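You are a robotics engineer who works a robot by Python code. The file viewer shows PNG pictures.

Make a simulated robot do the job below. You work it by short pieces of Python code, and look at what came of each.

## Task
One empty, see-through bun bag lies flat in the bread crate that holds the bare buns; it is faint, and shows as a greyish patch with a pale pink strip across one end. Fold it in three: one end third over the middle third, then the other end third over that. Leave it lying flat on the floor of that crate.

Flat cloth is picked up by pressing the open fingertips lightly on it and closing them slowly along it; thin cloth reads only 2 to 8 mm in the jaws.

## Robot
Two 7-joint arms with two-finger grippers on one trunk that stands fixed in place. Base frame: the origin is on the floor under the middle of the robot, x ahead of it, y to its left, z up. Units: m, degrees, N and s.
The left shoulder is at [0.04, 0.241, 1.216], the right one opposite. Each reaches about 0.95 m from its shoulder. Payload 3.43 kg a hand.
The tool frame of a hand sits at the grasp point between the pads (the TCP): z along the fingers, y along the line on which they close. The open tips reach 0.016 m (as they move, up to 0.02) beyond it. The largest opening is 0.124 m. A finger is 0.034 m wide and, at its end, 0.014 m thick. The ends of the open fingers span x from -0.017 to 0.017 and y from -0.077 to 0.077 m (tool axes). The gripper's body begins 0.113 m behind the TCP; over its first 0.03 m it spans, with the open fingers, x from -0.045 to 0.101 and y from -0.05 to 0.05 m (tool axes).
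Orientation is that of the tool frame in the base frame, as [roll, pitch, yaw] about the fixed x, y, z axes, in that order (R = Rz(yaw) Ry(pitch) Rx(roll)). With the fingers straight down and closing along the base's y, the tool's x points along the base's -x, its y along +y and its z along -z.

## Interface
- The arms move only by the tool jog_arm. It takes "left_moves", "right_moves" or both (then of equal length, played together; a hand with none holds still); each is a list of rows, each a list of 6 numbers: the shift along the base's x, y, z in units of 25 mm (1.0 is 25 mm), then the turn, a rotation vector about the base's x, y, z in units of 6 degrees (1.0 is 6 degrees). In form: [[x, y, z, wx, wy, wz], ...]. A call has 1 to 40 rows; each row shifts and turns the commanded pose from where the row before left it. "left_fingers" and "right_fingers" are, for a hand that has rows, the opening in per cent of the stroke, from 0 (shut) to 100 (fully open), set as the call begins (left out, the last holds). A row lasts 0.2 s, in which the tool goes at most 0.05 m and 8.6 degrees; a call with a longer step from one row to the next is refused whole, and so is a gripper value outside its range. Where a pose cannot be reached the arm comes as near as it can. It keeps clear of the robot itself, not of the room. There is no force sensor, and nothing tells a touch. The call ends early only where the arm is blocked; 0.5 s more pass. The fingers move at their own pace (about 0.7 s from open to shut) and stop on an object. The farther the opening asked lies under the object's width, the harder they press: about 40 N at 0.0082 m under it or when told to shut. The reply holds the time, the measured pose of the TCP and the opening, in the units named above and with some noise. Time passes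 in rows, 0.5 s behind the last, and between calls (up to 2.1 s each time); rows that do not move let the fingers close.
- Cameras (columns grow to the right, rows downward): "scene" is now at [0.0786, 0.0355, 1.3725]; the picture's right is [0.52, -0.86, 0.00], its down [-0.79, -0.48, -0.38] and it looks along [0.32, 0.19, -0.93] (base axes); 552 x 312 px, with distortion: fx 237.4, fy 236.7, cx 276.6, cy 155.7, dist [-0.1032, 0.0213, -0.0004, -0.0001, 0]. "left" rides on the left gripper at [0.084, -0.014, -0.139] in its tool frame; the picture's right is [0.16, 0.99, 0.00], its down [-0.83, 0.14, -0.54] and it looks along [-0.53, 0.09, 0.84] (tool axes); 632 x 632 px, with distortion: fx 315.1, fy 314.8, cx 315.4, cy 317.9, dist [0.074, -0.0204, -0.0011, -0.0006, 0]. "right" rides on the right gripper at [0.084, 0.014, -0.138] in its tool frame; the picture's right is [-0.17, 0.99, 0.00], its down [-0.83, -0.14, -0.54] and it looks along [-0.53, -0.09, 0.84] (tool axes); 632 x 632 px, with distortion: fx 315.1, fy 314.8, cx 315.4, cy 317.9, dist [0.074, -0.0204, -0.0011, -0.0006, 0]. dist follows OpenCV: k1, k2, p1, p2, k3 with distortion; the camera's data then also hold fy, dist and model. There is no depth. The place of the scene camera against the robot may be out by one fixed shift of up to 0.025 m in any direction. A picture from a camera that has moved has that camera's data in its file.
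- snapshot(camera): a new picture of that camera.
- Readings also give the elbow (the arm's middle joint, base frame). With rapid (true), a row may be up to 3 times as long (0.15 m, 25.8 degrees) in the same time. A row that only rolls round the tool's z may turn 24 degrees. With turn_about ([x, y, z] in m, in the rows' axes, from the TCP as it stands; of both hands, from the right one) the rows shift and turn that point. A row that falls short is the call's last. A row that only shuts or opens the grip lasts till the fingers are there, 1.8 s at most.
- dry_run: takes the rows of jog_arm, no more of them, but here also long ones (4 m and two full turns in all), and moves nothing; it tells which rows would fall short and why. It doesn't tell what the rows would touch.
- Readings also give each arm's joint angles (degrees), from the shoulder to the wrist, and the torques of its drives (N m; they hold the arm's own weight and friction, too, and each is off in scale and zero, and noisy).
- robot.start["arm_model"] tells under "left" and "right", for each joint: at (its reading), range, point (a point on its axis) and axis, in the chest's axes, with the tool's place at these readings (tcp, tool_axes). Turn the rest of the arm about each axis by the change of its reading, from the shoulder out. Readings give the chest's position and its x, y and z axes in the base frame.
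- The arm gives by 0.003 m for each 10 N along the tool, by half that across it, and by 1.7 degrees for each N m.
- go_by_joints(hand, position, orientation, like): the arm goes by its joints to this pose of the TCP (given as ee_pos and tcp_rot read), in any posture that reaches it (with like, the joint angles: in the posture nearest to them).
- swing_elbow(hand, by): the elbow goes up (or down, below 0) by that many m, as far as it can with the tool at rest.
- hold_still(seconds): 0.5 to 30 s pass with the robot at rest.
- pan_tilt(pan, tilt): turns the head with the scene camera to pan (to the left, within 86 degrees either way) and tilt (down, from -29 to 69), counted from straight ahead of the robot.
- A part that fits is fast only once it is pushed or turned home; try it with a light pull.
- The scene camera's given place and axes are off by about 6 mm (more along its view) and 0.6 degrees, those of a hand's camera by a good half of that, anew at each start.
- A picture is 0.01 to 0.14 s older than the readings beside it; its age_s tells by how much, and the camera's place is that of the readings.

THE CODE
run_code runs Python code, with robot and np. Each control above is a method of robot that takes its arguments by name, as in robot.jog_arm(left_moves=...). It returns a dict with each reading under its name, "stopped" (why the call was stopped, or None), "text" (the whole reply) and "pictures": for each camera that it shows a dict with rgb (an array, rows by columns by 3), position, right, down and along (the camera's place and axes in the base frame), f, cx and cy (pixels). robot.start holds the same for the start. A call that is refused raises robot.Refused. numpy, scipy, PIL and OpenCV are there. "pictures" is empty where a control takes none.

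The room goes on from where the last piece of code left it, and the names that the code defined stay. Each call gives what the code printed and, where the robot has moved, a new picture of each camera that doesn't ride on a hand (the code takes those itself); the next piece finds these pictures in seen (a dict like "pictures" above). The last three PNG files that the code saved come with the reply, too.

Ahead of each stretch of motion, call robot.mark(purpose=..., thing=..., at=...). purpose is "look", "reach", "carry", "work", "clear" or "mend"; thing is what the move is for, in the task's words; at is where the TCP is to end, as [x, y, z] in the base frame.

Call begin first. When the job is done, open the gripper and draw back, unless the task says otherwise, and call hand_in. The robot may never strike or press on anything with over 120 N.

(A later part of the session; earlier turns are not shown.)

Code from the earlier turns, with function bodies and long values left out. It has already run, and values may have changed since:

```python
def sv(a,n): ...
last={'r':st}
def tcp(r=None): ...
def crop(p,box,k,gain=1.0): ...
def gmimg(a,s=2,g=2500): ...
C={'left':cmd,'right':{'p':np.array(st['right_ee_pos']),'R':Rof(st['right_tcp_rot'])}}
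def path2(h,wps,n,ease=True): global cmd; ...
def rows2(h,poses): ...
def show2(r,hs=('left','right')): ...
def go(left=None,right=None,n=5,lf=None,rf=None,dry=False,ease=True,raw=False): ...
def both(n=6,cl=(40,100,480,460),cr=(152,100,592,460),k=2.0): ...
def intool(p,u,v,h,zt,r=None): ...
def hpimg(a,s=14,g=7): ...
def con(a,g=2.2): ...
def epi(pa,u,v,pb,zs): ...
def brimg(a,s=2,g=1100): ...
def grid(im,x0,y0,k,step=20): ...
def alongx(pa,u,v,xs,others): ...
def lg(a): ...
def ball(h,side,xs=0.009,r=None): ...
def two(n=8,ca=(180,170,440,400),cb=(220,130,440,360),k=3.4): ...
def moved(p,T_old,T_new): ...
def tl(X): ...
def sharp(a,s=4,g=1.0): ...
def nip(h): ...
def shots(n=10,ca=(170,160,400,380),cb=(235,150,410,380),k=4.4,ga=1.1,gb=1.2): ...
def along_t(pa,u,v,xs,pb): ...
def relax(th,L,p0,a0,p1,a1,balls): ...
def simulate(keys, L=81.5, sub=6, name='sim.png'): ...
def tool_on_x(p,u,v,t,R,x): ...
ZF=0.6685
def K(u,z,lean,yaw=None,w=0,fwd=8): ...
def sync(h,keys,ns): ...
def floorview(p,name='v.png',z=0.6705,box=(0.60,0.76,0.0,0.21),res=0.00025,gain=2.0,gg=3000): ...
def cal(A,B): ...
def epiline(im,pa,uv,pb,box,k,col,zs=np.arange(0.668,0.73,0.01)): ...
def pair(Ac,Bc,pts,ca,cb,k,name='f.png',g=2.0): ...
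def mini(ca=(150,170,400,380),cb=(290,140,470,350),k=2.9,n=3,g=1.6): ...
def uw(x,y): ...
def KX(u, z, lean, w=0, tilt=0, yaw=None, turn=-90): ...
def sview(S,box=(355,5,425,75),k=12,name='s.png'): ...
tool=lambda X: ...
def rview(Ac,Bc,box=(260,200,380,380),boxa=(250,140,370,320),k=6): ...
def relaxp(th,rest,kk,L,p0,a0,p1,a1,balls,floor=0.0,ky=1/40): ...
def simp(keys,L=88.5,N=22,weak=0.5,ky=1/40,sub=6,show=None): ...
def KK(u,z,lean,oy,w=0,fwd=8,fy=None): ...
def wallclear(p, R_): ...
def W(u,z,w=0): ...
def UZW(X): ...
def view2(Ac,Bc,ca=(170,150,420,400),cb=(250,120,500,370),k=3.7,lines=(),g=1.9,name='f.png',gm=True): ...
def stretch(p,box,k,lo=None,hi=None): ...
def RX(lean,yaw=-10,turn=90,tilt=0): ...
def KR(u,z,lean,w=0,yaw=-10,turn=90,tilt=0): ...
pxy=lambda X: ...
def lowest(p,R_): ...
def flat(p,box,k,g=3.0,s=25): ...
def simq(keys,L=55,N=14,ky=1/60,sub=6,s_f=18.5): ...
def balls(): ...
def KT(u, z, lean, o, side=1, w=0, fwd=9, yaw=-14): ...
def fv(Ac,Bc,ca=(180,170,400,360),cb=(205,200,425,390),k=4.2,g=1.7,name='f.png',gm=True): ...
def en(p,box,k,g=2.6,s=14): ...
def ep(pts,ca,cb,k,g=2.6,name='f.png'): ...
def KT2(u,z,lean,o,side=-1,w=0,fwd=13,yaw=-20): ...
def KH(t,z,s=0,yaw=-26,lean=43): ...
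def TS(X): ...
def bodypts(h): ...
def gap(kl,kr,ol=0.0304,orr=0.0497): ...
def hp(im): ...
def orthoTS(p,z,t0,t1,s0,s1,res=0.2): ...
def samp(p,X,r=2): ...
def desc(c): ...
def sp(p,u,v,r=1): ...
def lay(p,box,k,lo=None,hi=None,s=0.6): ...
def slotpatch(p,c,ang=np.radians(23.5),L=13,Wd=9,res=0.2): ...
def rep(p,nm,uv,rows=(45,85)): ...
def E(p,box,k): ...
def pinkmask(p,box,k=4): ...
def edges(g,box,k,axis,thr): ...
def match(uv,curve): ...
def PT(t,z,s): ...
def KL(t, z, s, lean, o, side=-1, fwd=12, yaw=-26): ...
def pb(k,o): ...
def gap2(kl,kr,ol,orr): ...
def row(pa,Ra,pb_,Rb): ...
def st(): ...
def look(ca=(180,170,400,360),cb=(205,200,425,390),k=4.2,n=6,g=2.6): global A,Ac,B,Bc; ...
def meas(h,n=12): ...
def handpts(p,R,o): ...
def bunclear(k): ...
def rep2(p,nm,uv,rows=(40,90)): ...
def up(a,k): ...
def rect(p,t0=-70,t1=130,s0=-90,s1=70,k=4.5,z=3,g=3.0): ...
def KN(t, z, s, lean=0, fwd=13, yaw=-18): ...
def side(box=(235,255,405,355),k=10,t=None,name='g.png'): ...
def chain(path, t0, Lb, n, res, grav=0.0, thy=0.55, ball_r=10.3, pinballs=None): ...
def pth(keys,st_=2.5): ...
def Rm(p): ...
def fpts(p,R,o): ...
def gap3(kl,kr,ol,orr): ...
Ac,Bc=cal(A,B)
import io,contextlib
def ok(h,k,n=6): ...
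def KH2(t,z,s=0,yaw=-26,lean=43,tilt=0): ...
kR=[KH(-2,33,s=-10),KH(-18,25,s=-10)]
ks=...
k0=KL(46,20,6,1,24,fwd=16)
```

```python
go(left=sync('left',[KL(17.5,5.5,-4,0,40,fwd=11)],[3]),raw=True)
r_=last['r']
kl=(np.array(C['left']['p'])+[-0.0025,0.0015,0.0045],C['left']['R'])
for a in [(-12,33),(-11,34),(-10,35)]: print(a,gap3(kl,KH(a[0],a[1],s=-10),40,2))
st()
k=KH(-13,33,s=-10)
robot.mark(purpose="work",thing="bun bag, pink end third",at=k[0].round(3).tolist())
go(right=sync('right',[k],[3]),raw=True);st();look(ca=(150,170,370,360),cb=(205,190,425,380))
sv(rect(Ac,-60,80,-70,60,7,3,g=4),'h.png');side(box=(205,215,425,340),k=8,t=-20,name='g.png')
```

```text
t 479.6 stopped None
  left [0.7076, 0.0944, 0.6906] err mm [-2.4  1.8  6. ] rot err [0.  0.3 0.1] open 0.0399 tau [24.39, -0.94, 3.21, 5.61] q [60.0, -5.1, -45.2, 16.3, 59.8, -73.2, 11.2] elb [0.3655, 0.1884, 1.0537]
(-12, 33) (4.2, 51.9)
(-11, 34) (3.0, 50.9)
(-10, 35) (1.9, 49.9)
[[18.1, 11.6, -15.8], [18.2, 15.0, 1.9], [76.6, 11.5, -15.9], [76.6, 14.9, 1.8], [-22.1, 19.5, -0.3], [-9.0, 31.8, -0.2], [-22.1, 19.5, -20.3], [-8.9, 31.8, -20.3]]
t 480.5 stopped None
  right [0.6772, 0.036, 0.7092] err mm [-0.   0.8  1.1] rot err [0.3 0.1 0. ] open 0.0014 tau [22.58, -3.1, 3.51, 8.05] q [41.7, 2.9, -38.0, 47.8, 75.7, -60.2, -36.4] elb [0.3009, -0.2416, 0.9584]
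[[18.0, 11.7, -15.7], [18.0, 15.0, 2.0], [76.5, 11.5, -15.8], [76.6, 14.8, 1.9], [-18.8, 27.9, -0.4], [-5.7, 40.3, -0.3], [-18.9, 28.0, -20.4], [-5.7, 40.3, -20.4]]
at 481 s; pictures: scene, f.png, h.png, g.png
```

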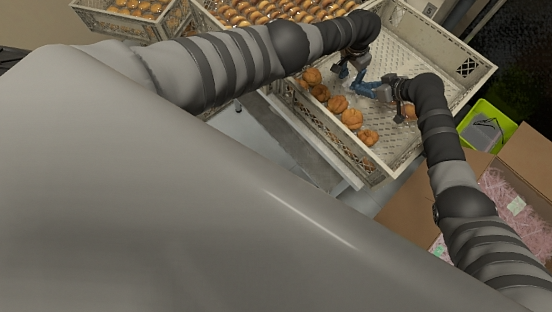

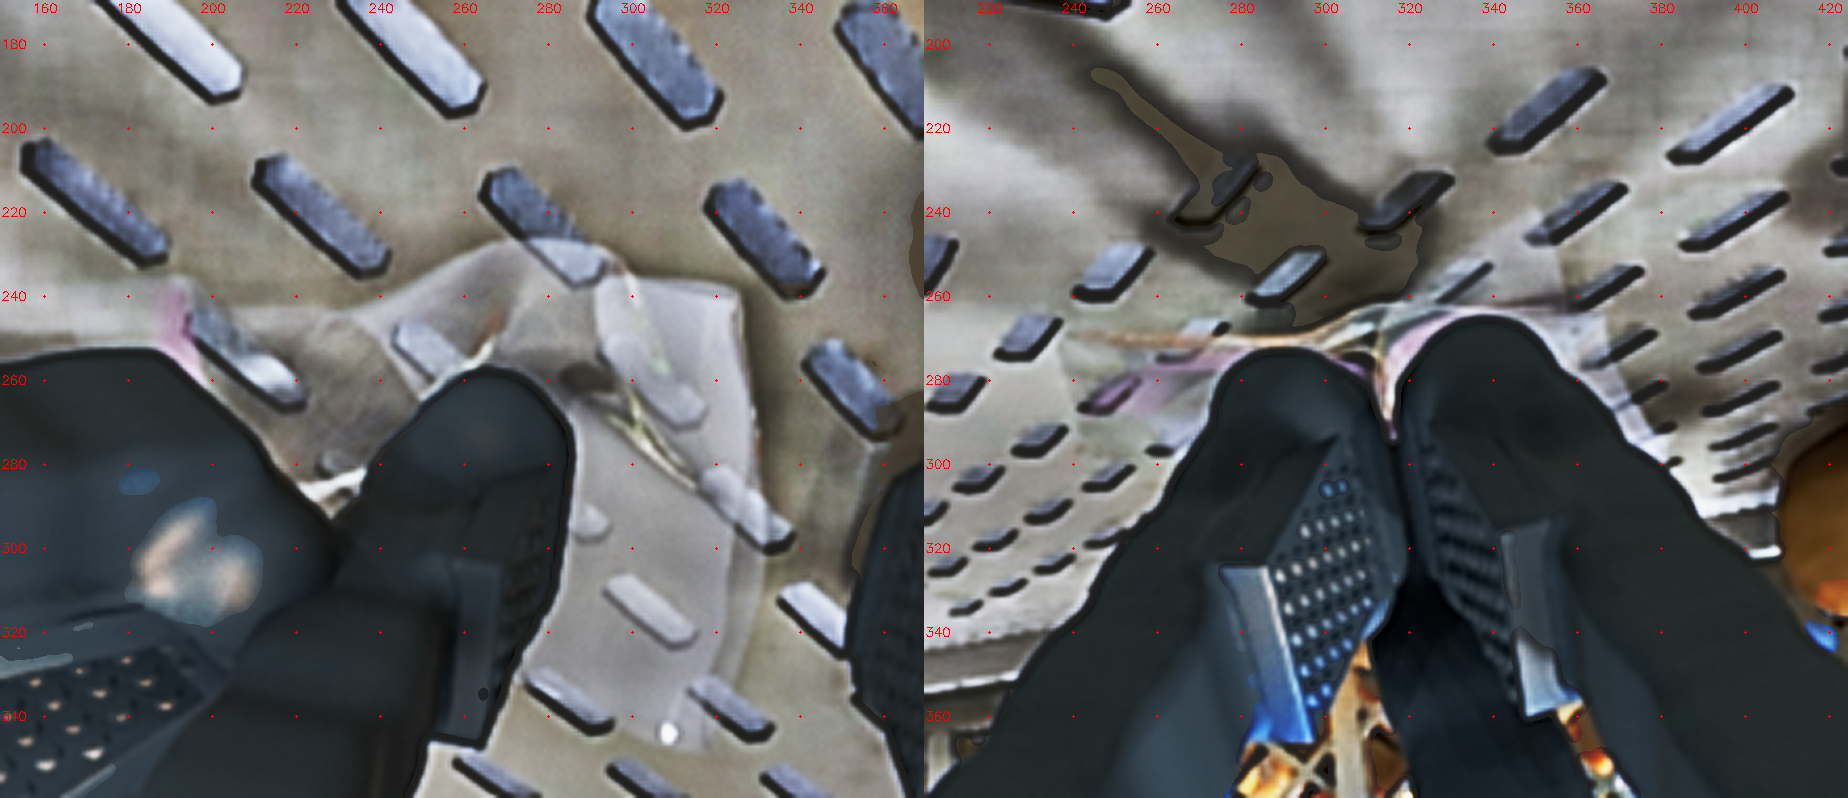

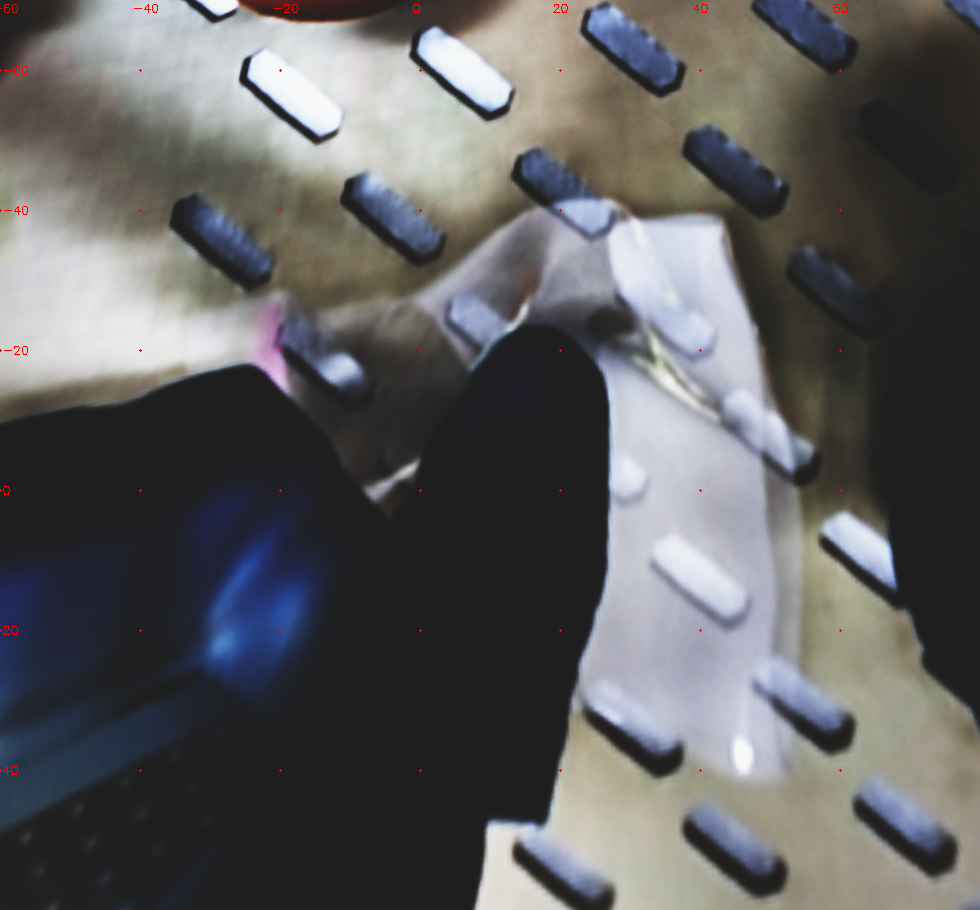

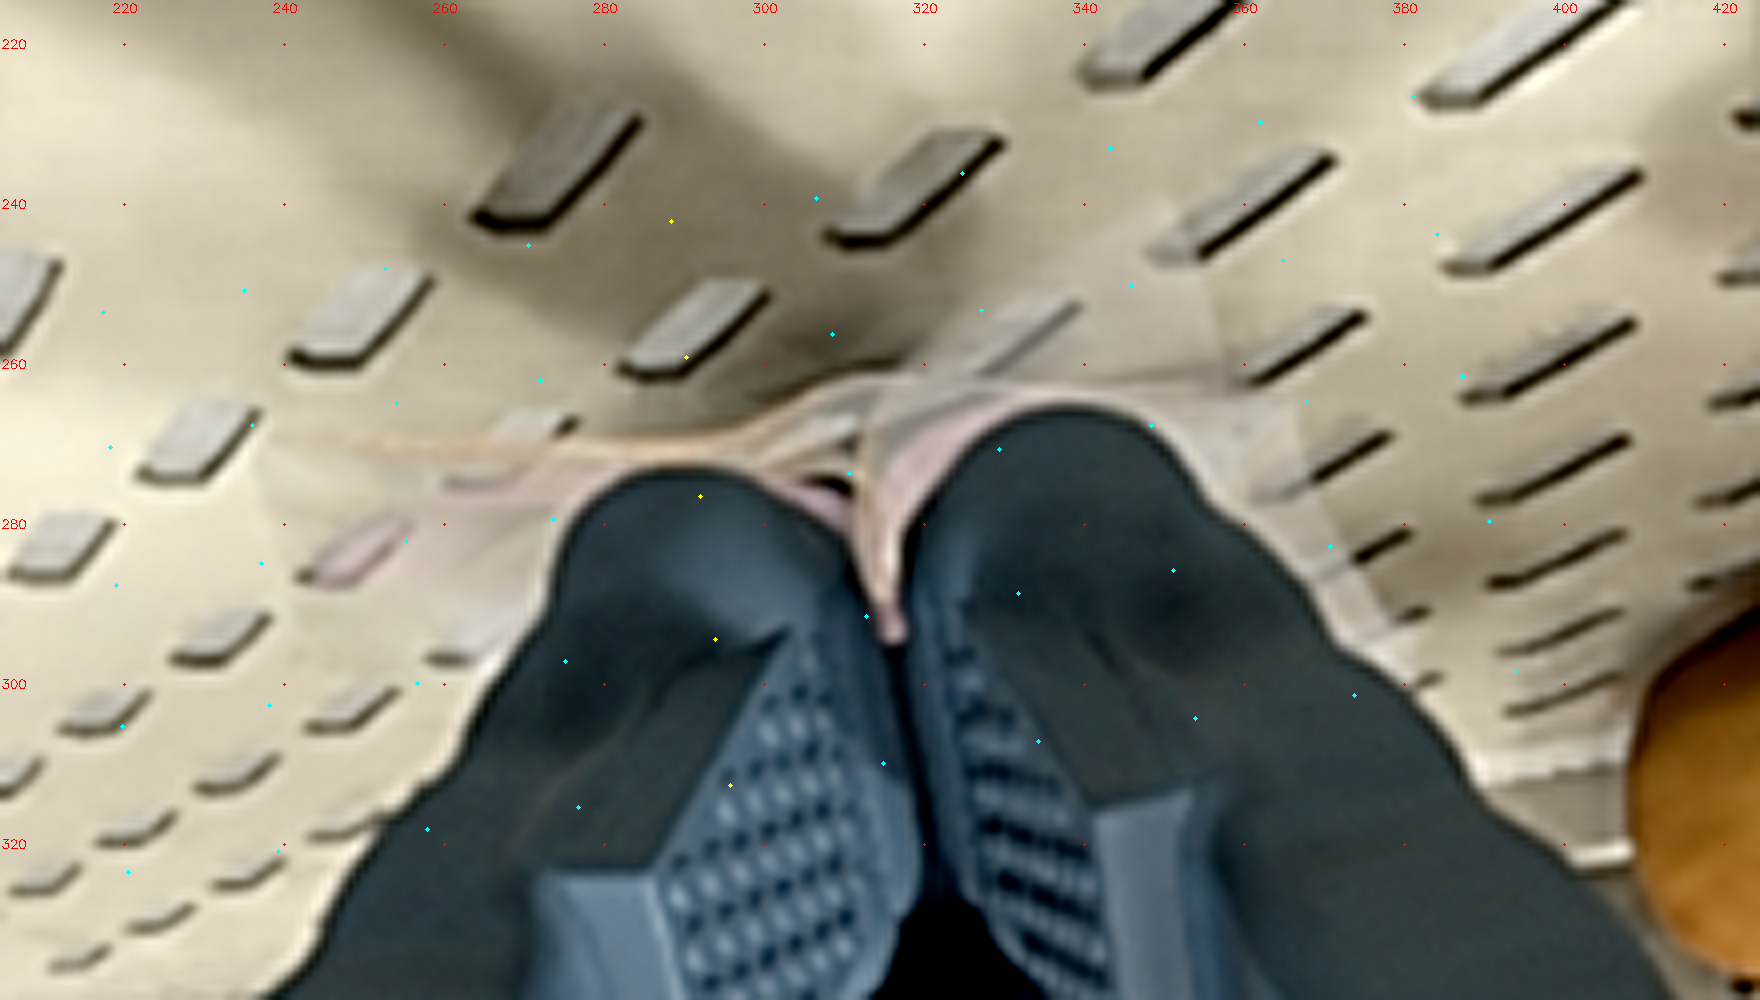

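```python
go(rf=13,n=1);st();look(ca=(150,170,370,360),cb=(205,190,425,380))
sv(rect(Ac,-60,80,-70,60,7,3,g=4),'h.png');side(box=(205,215,425,340),k=8,t=-28,name='g.png')
```

```text
t 483.5 stopped None
  right [0.6771, 0.0361, 0.7095] err mm [-0.1  0.9  1.4] rot err [0.3 0.1 0. ] open 0.0164 tau [21.57, -2.34, 3.61, 7.81] q [41.7, 2.9, -38.0, 47.9, 75.8, -60.3, -36.3] elb [0.3015, -0.2405, 0.9573]
[[18.0, 11.7, -15.6], [18.0, 15.0, 2.1], [76.5, 11.5, -15.7], [76.5, 14.8, 2.0], [-18.8, 28.2, 7.0], [-5.7, 40.5, 7.0], [-18.7, 28.3, -28.0], [-5.7, 40.7, -28.0]]
at 484 s; pictures: scene, f.png, h.png, g.png
```

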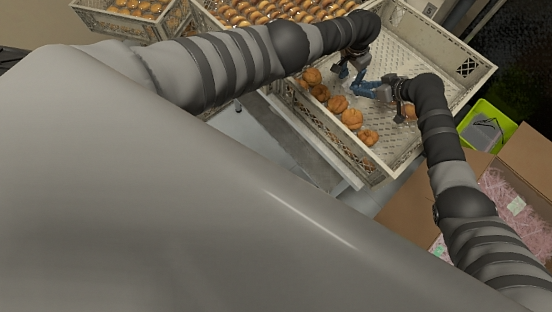

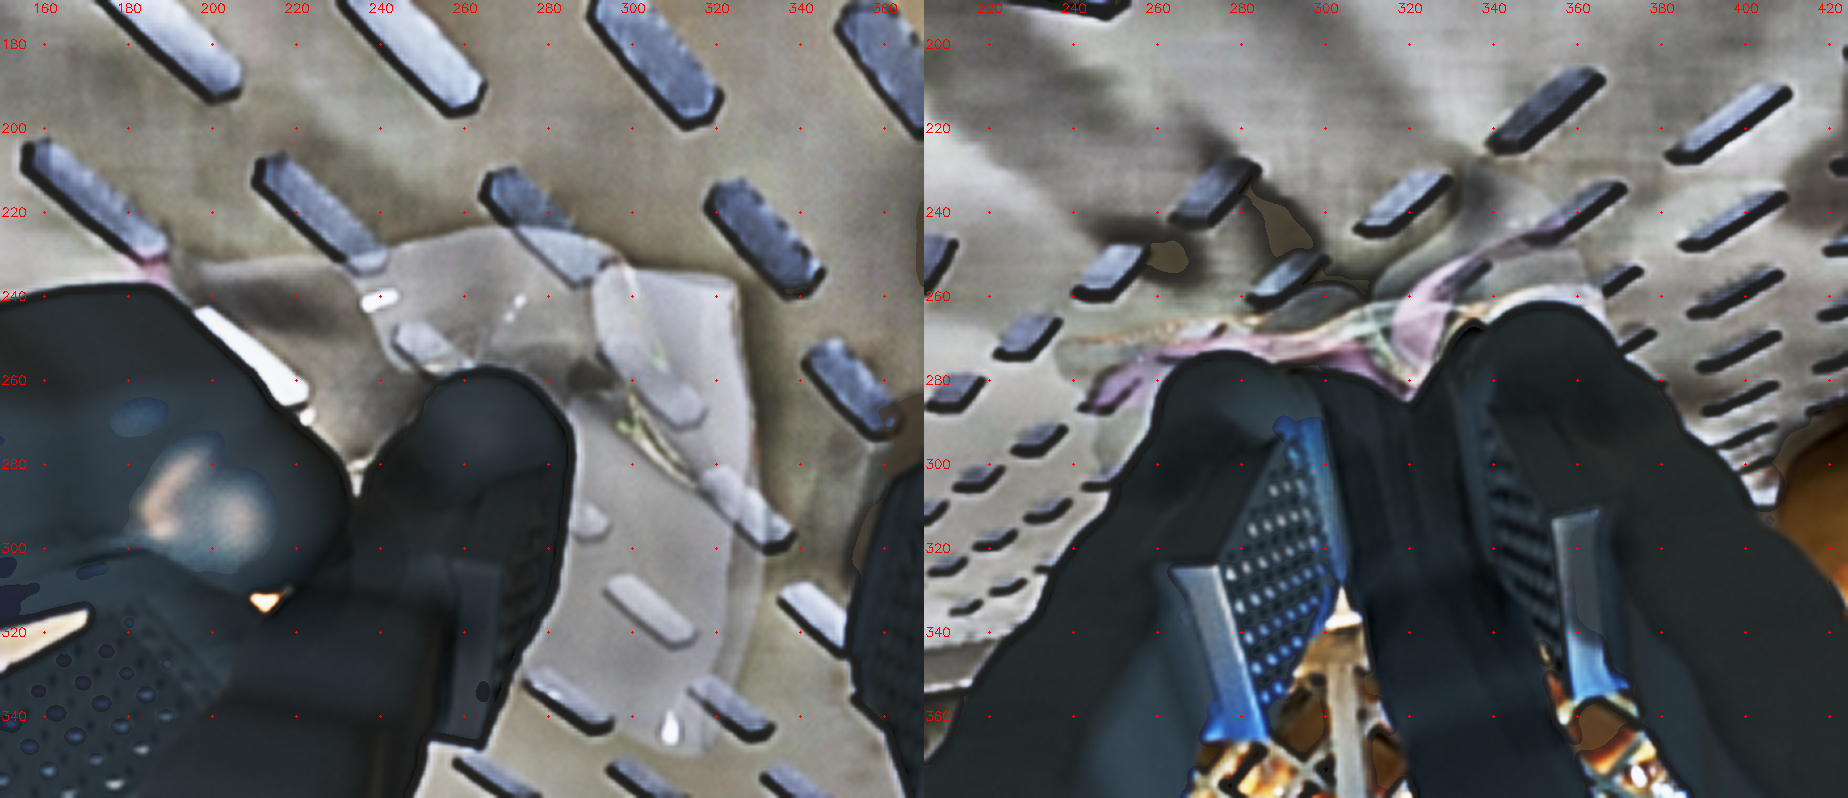

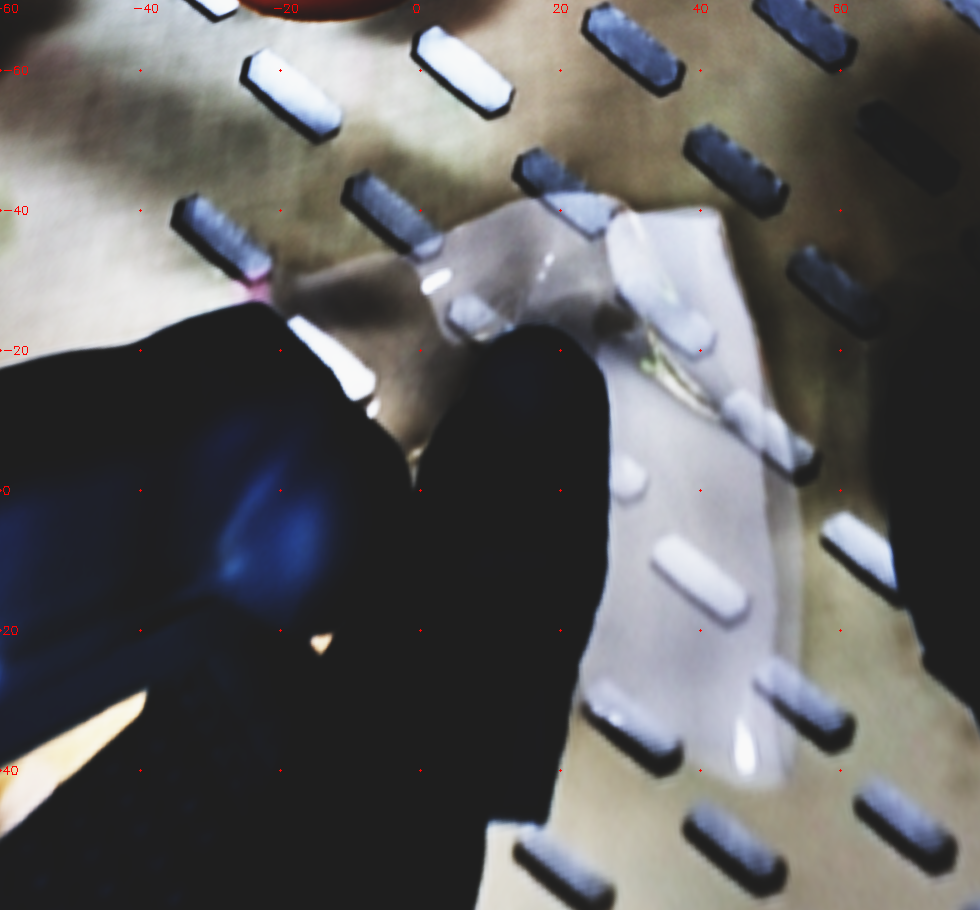

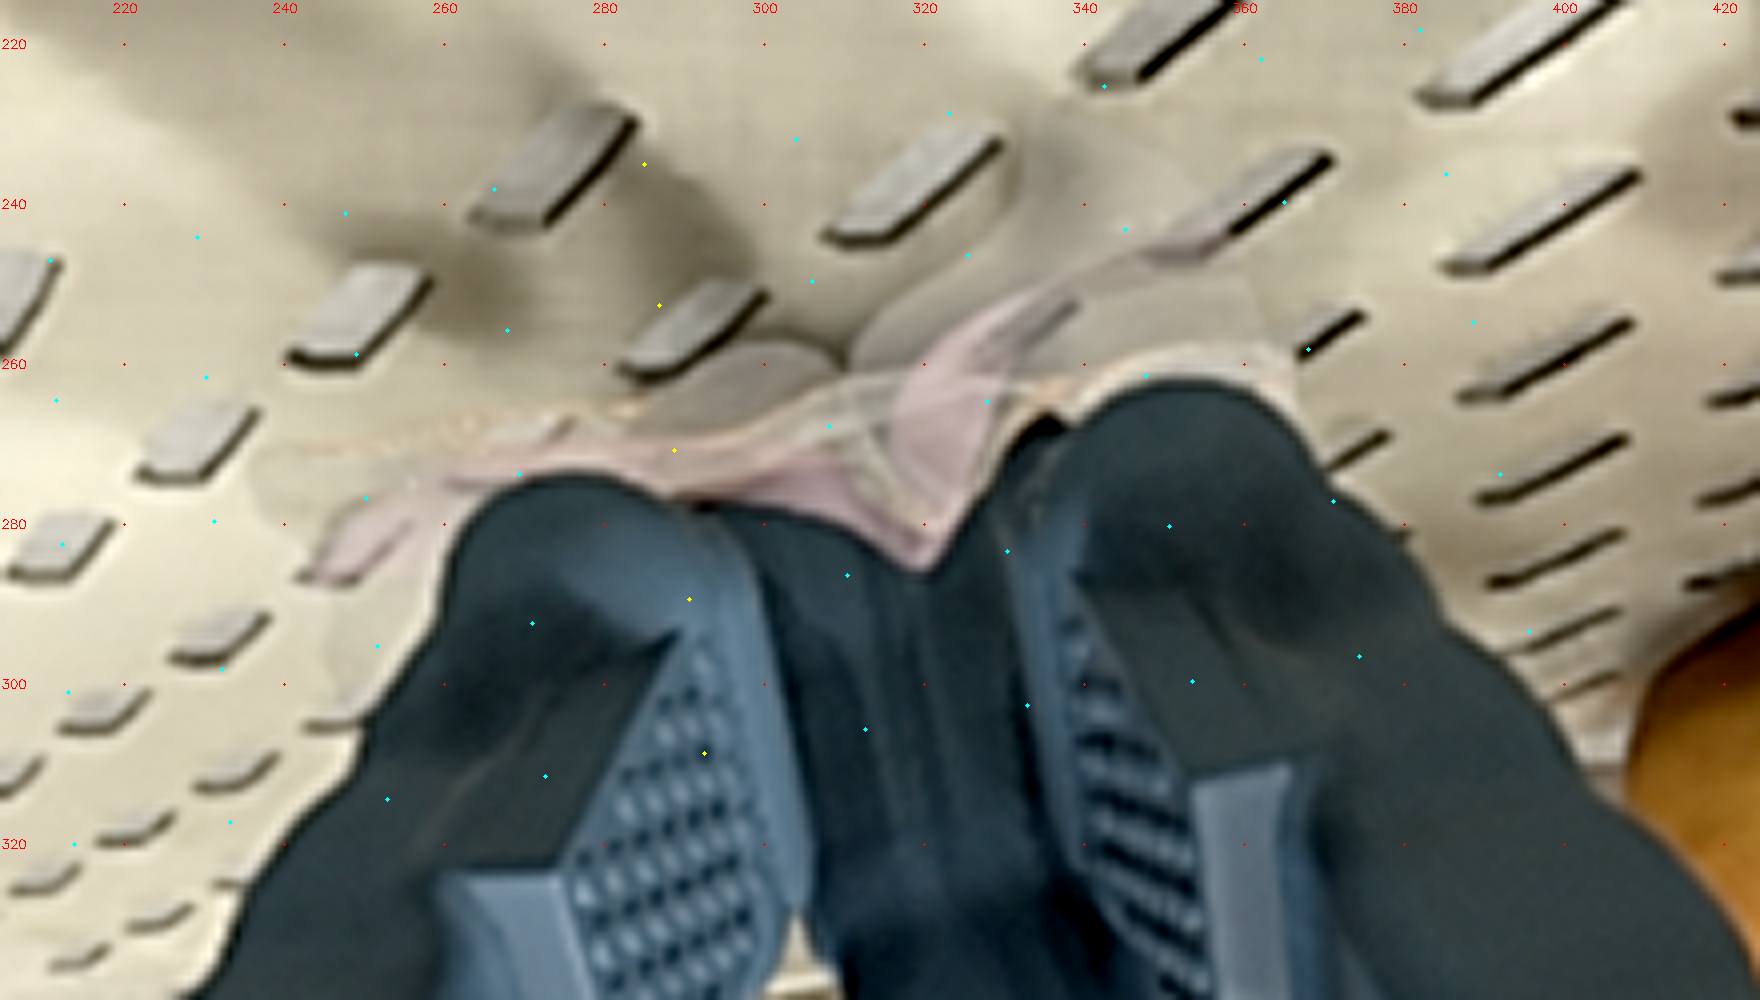

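```python
print(TS(np.array([0.717,-0.067,ZF])),TS(np.array([0.68,-0.145,ZF])))
def KS(t,z,s,lean,tilt,o=16.4,yaw=-26):
    # right hand: nose (leading ball) of the near finger at t,s ; its rear ball at height z
    R_=RX(lean,yaw,90,tilt);b=[R_.apply([xs,sd*(o/2000+0.0093),0.009]) for sd in(-1,1) for xs in(0.009,-0.009)]
    rear,nose=b[2],b[3];X=PT(t,z,s)-nose;X[2]=PT(t,z,s)[2]-rear[2];return (X,R_)
kl=(np.array(C['left']['p'])+[-0.0024,0.0018,0.006],C['left']['R'])
for a in [(-25,32,-18,36,6),(-46,22,-3,20,18),(-46,9,0,12,22),(-38,9,0,12,22),(-28,9,0,16,20),(-18,10,0,25,14),(-8,10,-2,35,8),(-3,10,-4,43,4)]:
    k=KS(*a);print(a,pb(k,16.4),gap3(kl,k,40,16.4),bunclear(k),ok('right',k,8))
```

```text
[-93.5   0.   70.6] [-179.8    0.    71.5]
(-25, 32, -18, 36, 6) [[-41.7, 35.0, 16.8], [-27.1, 45.5, 16.8], [-39.6, 32.0, -18.0], [-25.0, 42.6, -18.0]] (23.8, 54.9) [81, 60] True
(-46, 22, -3, 20, 18) [[-66.5, 32.2, 30.3], [-49.7, 38.3, 30.3], [-62.9, 22.0, -3.0], [-46.0, 28.2, -3.0]] (44.7, 37.4) [107, 90] True
(-46, 9, 0, 12, 22) [[-66.3, 21.8, 32.4], [-48.7, 25.6, 32.4], [-63.6, 9.0, 0.0], [-46.0, 12.7, -0.0]] (44.9, 22.1) [103, 96] True
(-38, 9, 0, 12, 22) [[-58.3, 21.8, 32.4], [-40.7, 25.6, 32.5], [-55.6, 9.0, -0.0], [-38.0, 12.7, 0.0]] (36.9, 14.8) [101, 96] True
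(-28, 9, 0, 16, 20) [[-48.6, 20.5, 32.9], [-31.2, 25.5, 32.9], [-45.3, 9.0, 0.0], [-28.0, 14.0, 0.0]] (27.0, 11.0) [94, 87] True
(-18, 10, 0, 25, 14) [[-37.9, 17.7, 33.9], [-21.6, 25.3, 33.9], [-34.3, 10.0, 0.0], [-18.0, 17.6, 0.0]] (16.9, 22.1) [77, 64] True
(-8, 10, -2, 35, 8) [[-25.6, 14.0, 32.6], [-10.7, 24.3, 32.6], [-22.7, 10.0, -2.0], [-8.0, 20.3, -2.0]] (7.2, 35.0) [55, 39] True
(-3, 10, -4, 43, 4) [[-17.9, 11.8, 30.9], [-4.7, 24.1, 30.9], [-16.2, 10.0, -4.0], [-3.0, 22.3, -4.0]] (2.0, 48.3) [37, 20] True
at 484 s; pictures: scene
```

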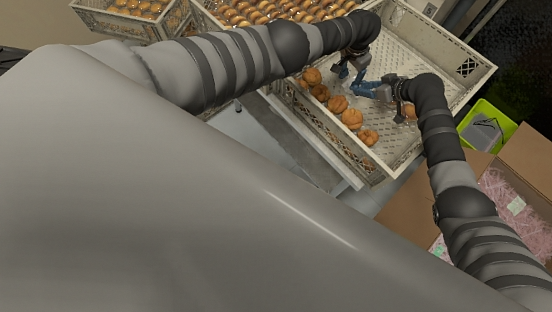

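```python
ks=[KS(-16,34,-24,40,2),KS(-36,32,-12,30,8,o=8),KS(-47,19,-7,20,13,o=2)]
for k in ks: print(pb(k,8),gap3(kl,k,40,16),bunclear(k))
t_=go(right=sync('right',ks,[2,3,3]),raw=True,dry=True)
if 'every row' in t_:
    robot.mark(purpose="reach",thing="bun bag, pink end third",at=ks[-1][0].round(3).tolist())
    go(right=sync('right',ks[:1],[2]),raw=True)
    go(right=sync('right',ks[1:],[3,3]),raw=True,rf=2);st();look(ca=(120,170,340,360),cb=(205,220,425,410))
    sv(rect(Ac,-60,80,-70,60,7,3,g=4),'h.png');side(box=(205,255,425,380),k=8,t=-30,name='g.png')
```

```text
[[-30.5, 34.8, 6.8], [-16.6, 46.4, 6.8], [-29.9, 34.1, -19.8], [-16.1, 45.7, -19.8]] (14.7, 55.9) [69, 52]
[[-53.4, 35.2, 14.3], [-37.8, 44.2, 14.4], [-51.6, 32.0, -12.0], [-36.0, 41.0, -12.0]] (34.4, 52.1) [93, 74]
[[-65.7, 24.0, 16.0], [-48.8, 30.1, 16.0], [-63.6, 18.4, -9.9], [-46.8, 24.5, -9.9]] (45.1, 39.8) [99, 87]
every row is in reach
t 484.6 stopped None
  right [0.6757, 0.0258, 0.7177] err mm [-0.   0.9  2.1] rot err [ 0.3 -0.1 -0.1] open 0.0164 tau [21.81, -1.81, 3.71, 7.7] q [41.0, 5.0, -39.8, 53.7, 71.4, -62.6, -28.4] elb [0.297, -0.252, 0.9548]
t 486.2 stopped None
  right [0.6695, -0.0053, 0.7024] err mm [-0.   0.4  1.4] rot err [ 0.1 -0.2 -0. ] open 0.0027 tau [22.34, -3.91, 4.32, 6.92] q [43.6, 3.3, -48.5, 57.1, 51.2, -75.7, -3.1] elb [0.3088, -0.2392, 0.967]
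[[18.0, 11.6, -15.6], [18.0, 15.0, 2.1], [76.5, 11.5, -15.7], [76.5, 14.9, 2.0], [-65.2, 24.8, 13.2], [-48.3, 31.0, 13.2], [-63.5, 20.3, -7.6], [-46.6, 26.5, -7.5]]
at 486 s; pictures: scene, f.png, h.png, g.png
```

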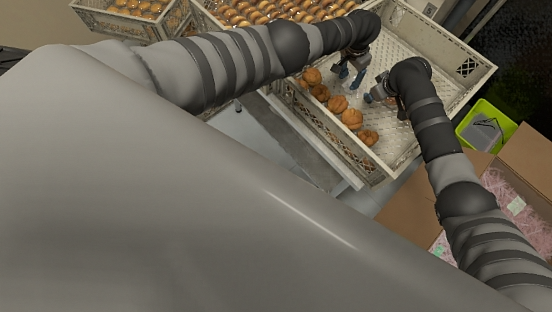

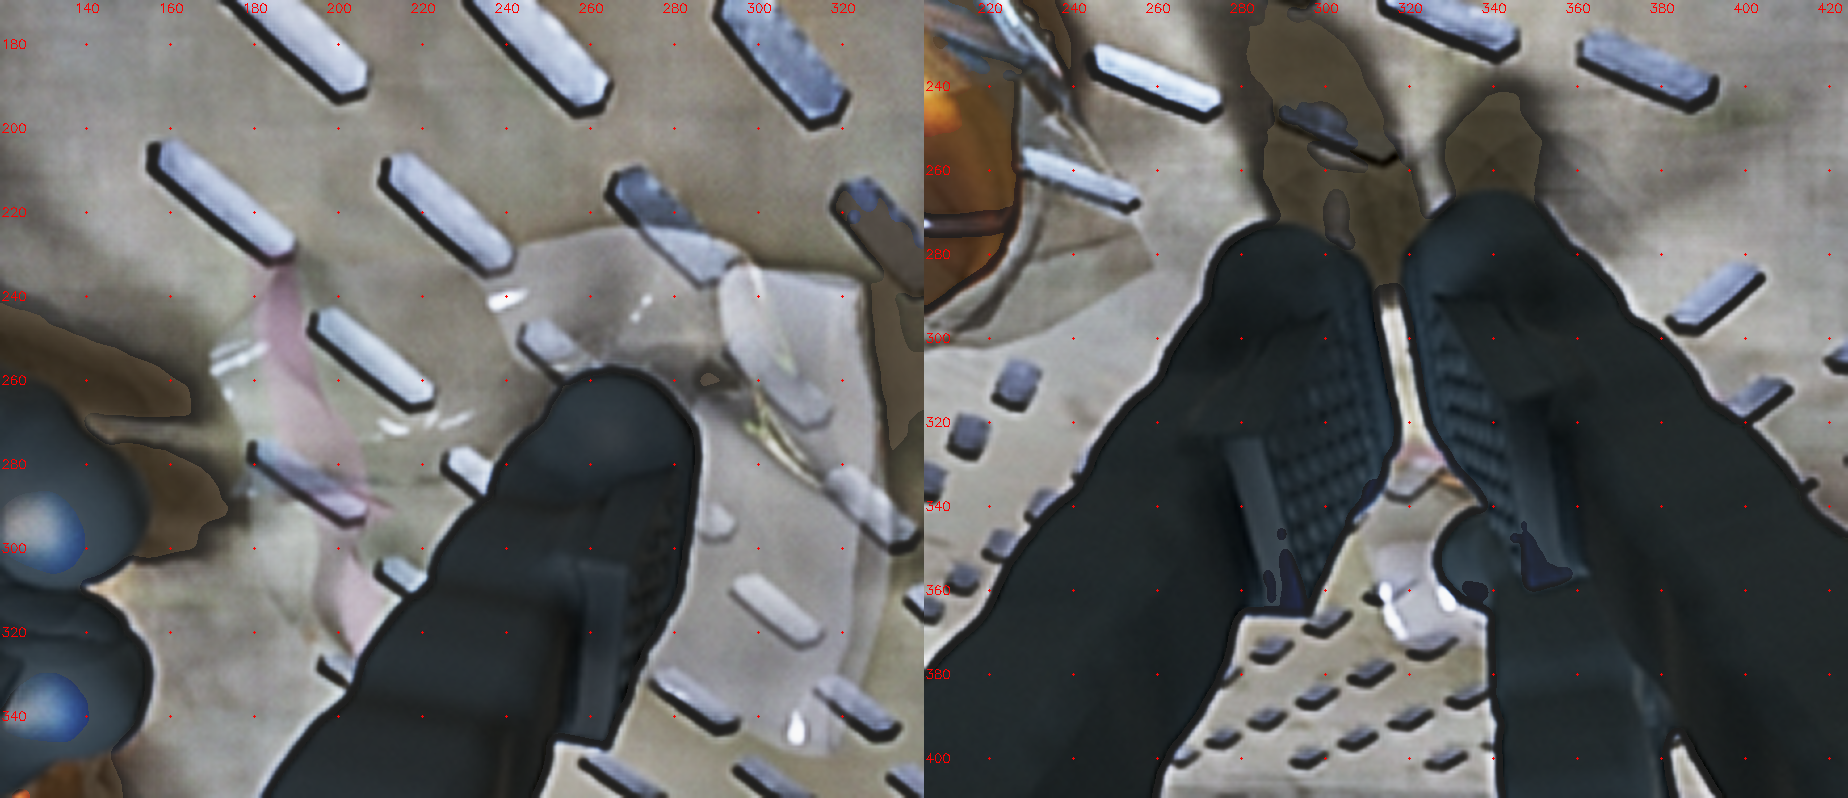

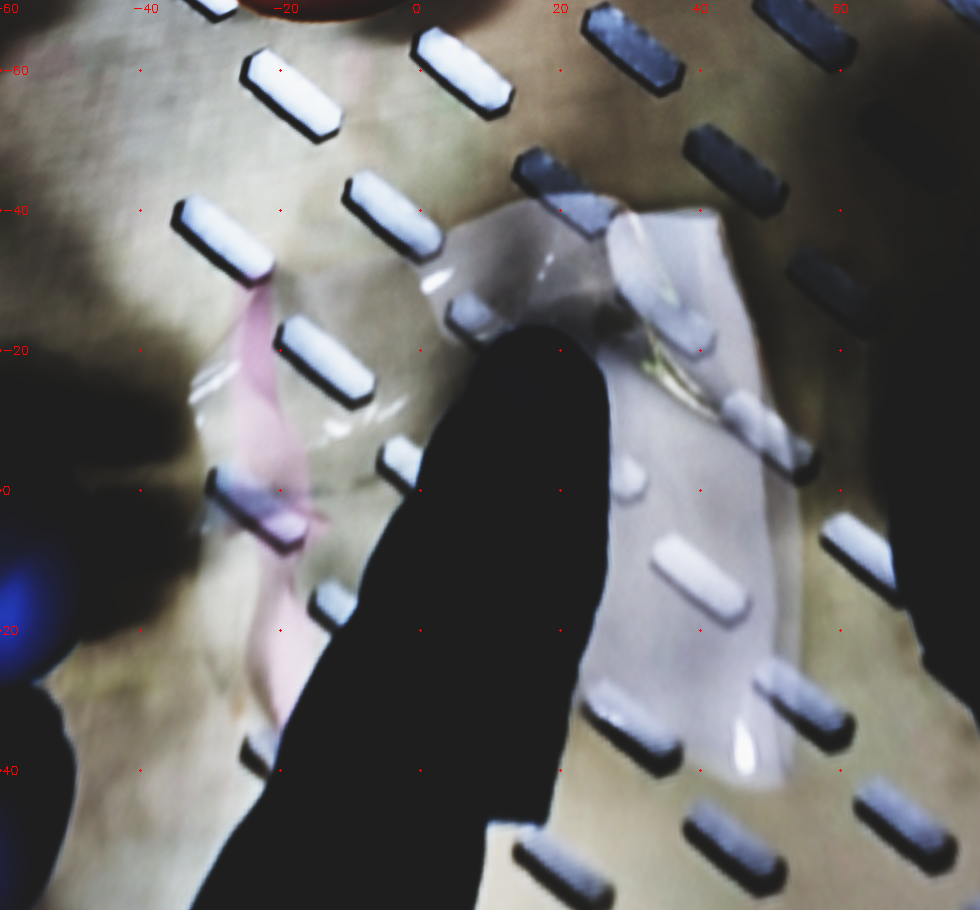

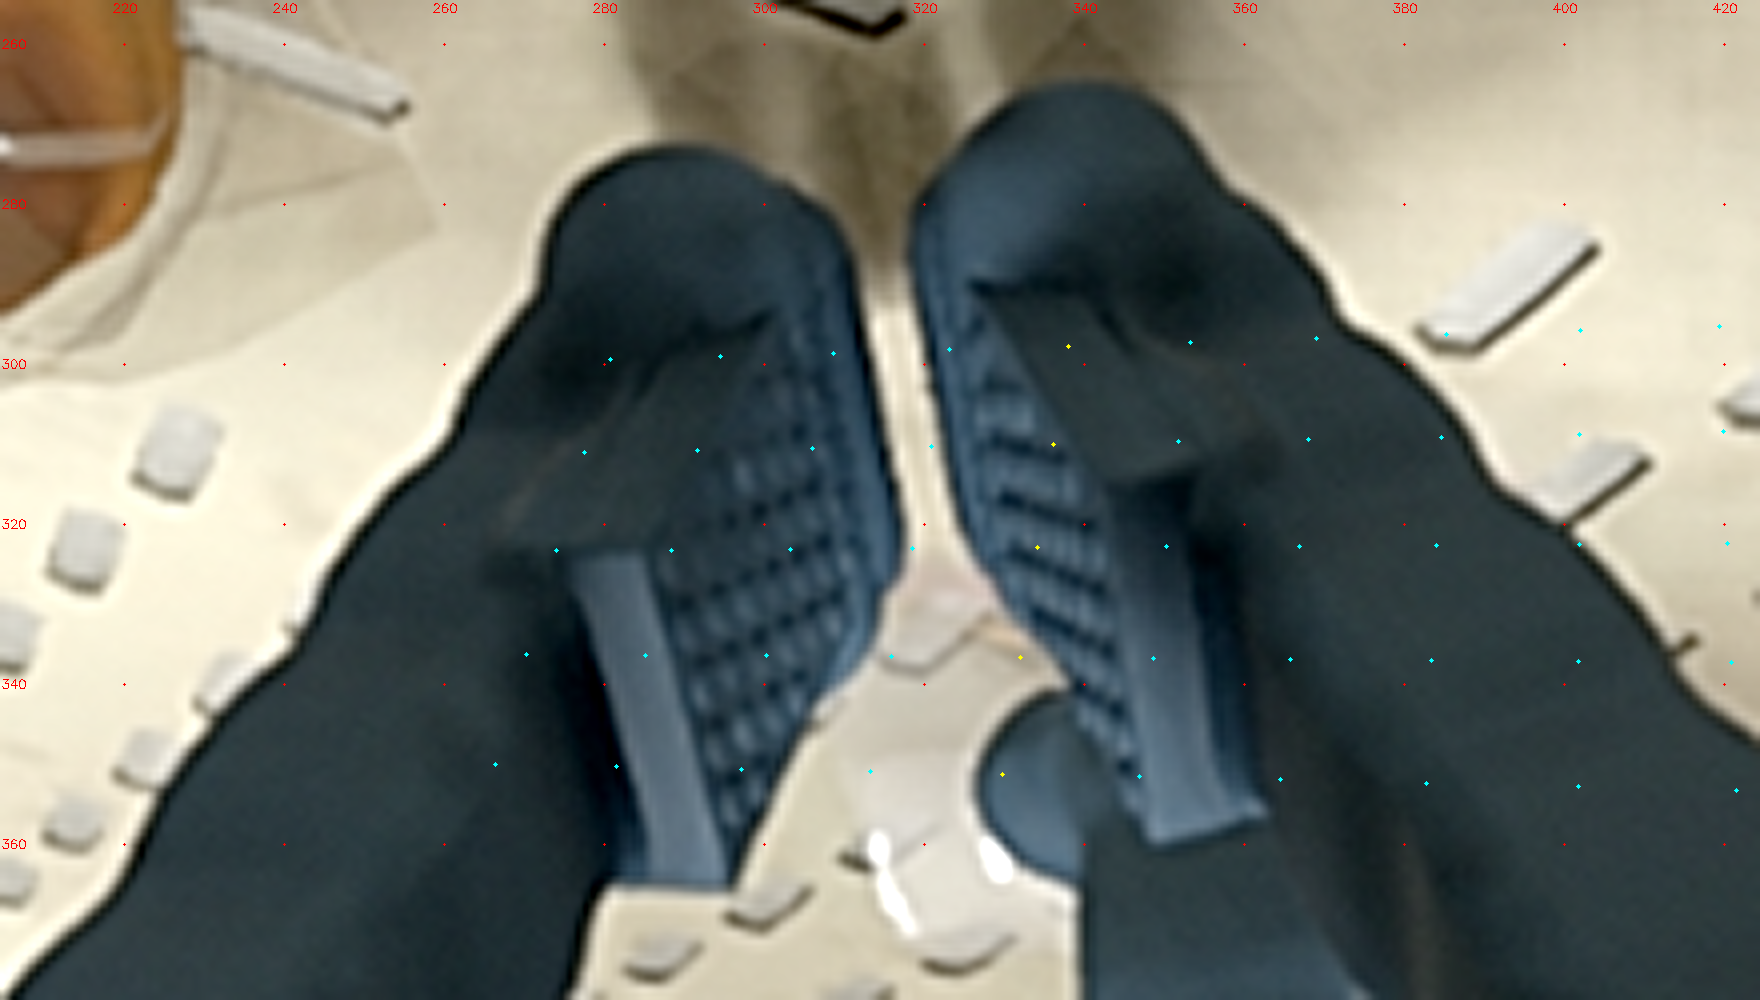

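```python
cands=[(17,6),(17,10),(18,8),(20,6),(20,10)]
for l_,ti in cands: print(l_,ti,[ok('right',KS(t,7.5,-5,l_,ti,o=2.7),6) for t in(-42,-33,-28)],gap3(kl,KS(-28,7.5,-5,l_,ti,o=2.7),40,2.7))
```

```text
17 6 [True, True, True] (26.9, 18.8)
17 10 [True, True, True] (26.9, 17.2)
18 8 [True, True, True] (26.9, 20.1)
20 6 [True, True, True] (26.8, 24.6)
20 10 [True, True, True] (26.8, 23.2)
at 487 s; pictures: scene
```

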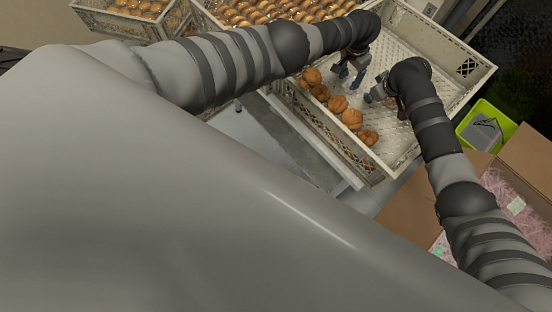

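```python
for l_,ti in [(13,4),(13,8),(14,4),(14,0),(12,10)]: print(l_,ti,[ok('right',KS(t,7.,-5,l_,ti,o=2.7),6) for t in(-42,-33,-28)],gap3(kl,KS(-29,7.,-5,l_,ti,o=2.7),40,2.7))
ti=4 if ok('right',KS(-29,7.,-5,14,4,o=2.7),6) else 7
ks=[KS(-42,9,-5,15,ti+2,o=2.7),KS(-34,7,-5,14,ti,o=2.7)]
t_=go(right=sync('right',ks,[3,3]),raw=True,dry=True)
if 'every row' in t_:
    robot.mark(purpose="reach",thing="bun bag, pink end third",at=ks[-1][0].round(3).tolist())
    go(right=sync('right',ks,[3,3]),raw=True);st();look(ca=(120,190,300,350),cb=(225,250,405,410),k=5)
    sv(rect(Ac,-60,80,-70,60,7,3,g=4),'h.png')
```

```text
13 4 [True, True, True] (28.0, 11.0)
13 8 [True, True, True] (28.0, 10.6)
14 4 [True, True, True] (28.0, 13.3)
14 0 [True, True, False] (28.0, 13.0)
12 10 [True, True, True] (27.9, 8.0)
every row is in reach
t 489.0 stopped None
  right [0.6775, 0.0052, 0.6885] err mm [-1.8 -0.1  1.4] rot err [-0.1  0.  -0. ] open 0.0027 tau [24.44, -4.54, 2.24, 6.71] q [54.6, -7.6, -45.9, 27.3, 59.8, -74.9, -17.3] elb [0.3462, -0.1703, 1.0274]
[[18.0, 11.6, -15.6], [18.0, 15.0, 2.1], [76.5, 11.5, -15.7], [76.5, 14.9, 2.0], [-52.7, 9.8, 14.7], [-35.2, 14.2, 14.6], [-52.4, 8.4, -6.5], [-34.9, 12.7, -6.6]]
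at 489 s; pictures: scene, f.png, h.png
```

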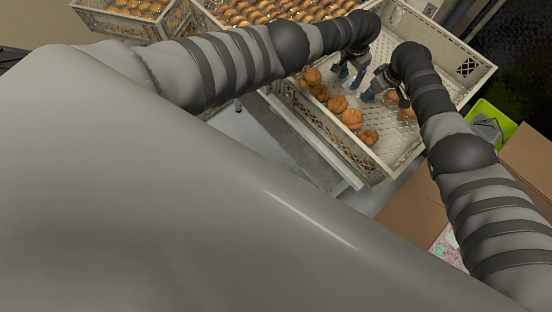

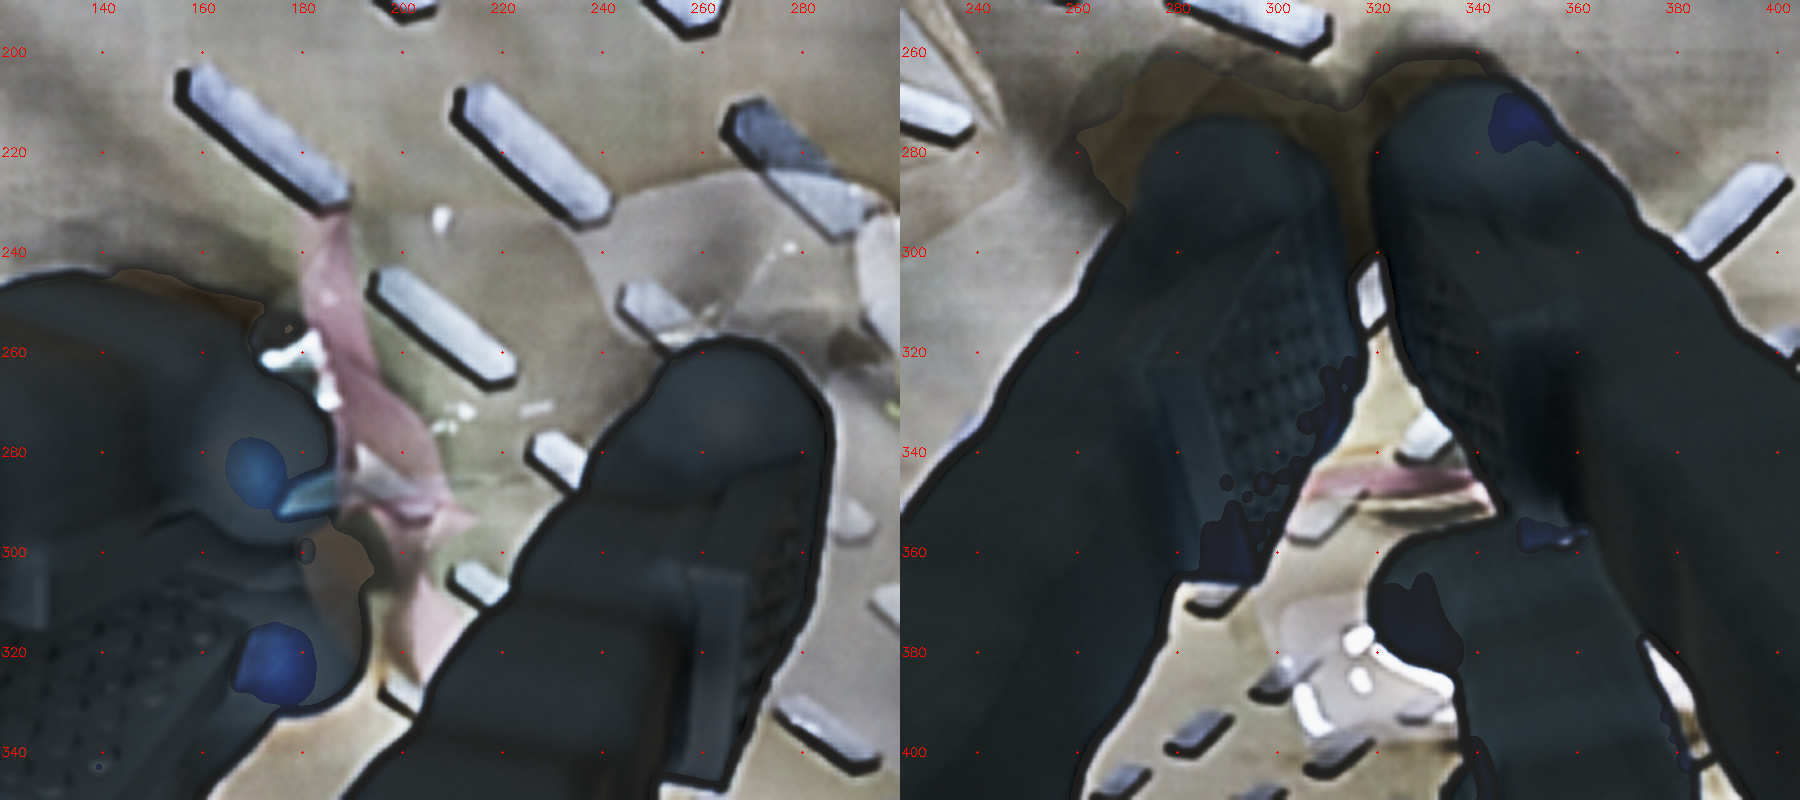

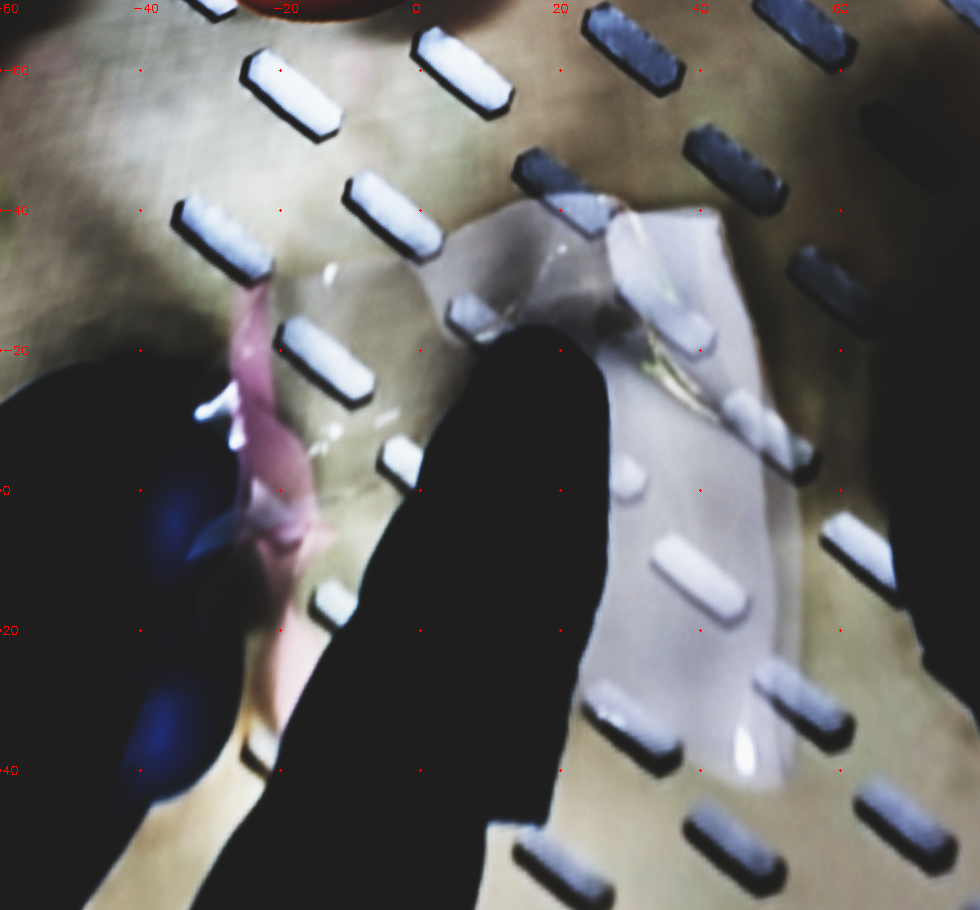

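```python
def KZ(t,zn,s,lean,tilt,o=2.7,yaw=-26): return KS(t,zn-18*np.sin(np.radians(lean))*np.cos(np.radians(tilt)),s,lean,tilt,o,yaw)
ks=[KZ(-30.5,12.5,-5,15,4),KZ(-27,16,-5,18,4),KZ(-23,20,-5,22,4)]
for k in ks: print(pb(k,2.7),gap3(kl,k,40,2.7))
t_=go(right=sync('right',ks,[2,2,2]),raw=True,dry=True)
if 'every row' in t_:
    robot.mark(purpose="work",thing="bun bag, pink end third",at=ks[-1][0].round(3).tolist())
    go(right=sync('right',ks,[2,2,2]),raw=True);st();look(ca=(140,190,320,350),cb=(225,230,405,390),k=5)
    sv(rect(Ac,-60,80,-70,60,7,3,g=4),'h.png')
```

```text
[[-48.3, 9.3, 16.3], [-30.9, 13.9, 16.3], [-47.9, 7.9, -4.9], [-30.5, 12.5, -5.0]] (29.5, 16.9)
[[-44.6, 11.9, 16.2], [-27.4, 17.4, 16.3], [-44.1, 10.5, -5.0], [-27.0, 16.0, -5.0]] (25.9, 19.0)
[[-40.2, 14.7, 16.2], [-23.5, 21.4, 16.2], [-39.7, 13.3, -4.9], [-23.0, 20.0, -5.0]] (21.6, 23.6)
every row is in reach
t 491.4 stopped None
  right [0.6825, 0.0152, 0.6961] err mm [-1.2  0.8  1.9] rot err [-0.1 -0.  -0. ] open 0.0027 tau [24.11, -4.38, 3.66, 7.28] q [50.0, -3.2, -43.9, 38.1, 61.2, -72.3, -18.0] elb [0.3343, -0.1997, 0.9983]
[[18.0, 11.7, -15.6], [18.0, 15.0, 2.1], [76.5, 11.5, -15.7], [76.5, 14.8, 2.0], [-40.1, 16.6, 14.8], [-23.3, 23.3, 14.8], [-39.5, 15.2, -6.4], [-22.8, 21.9, -6.5]]
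at 492 s; pictures: scene, f.png, h.png
```

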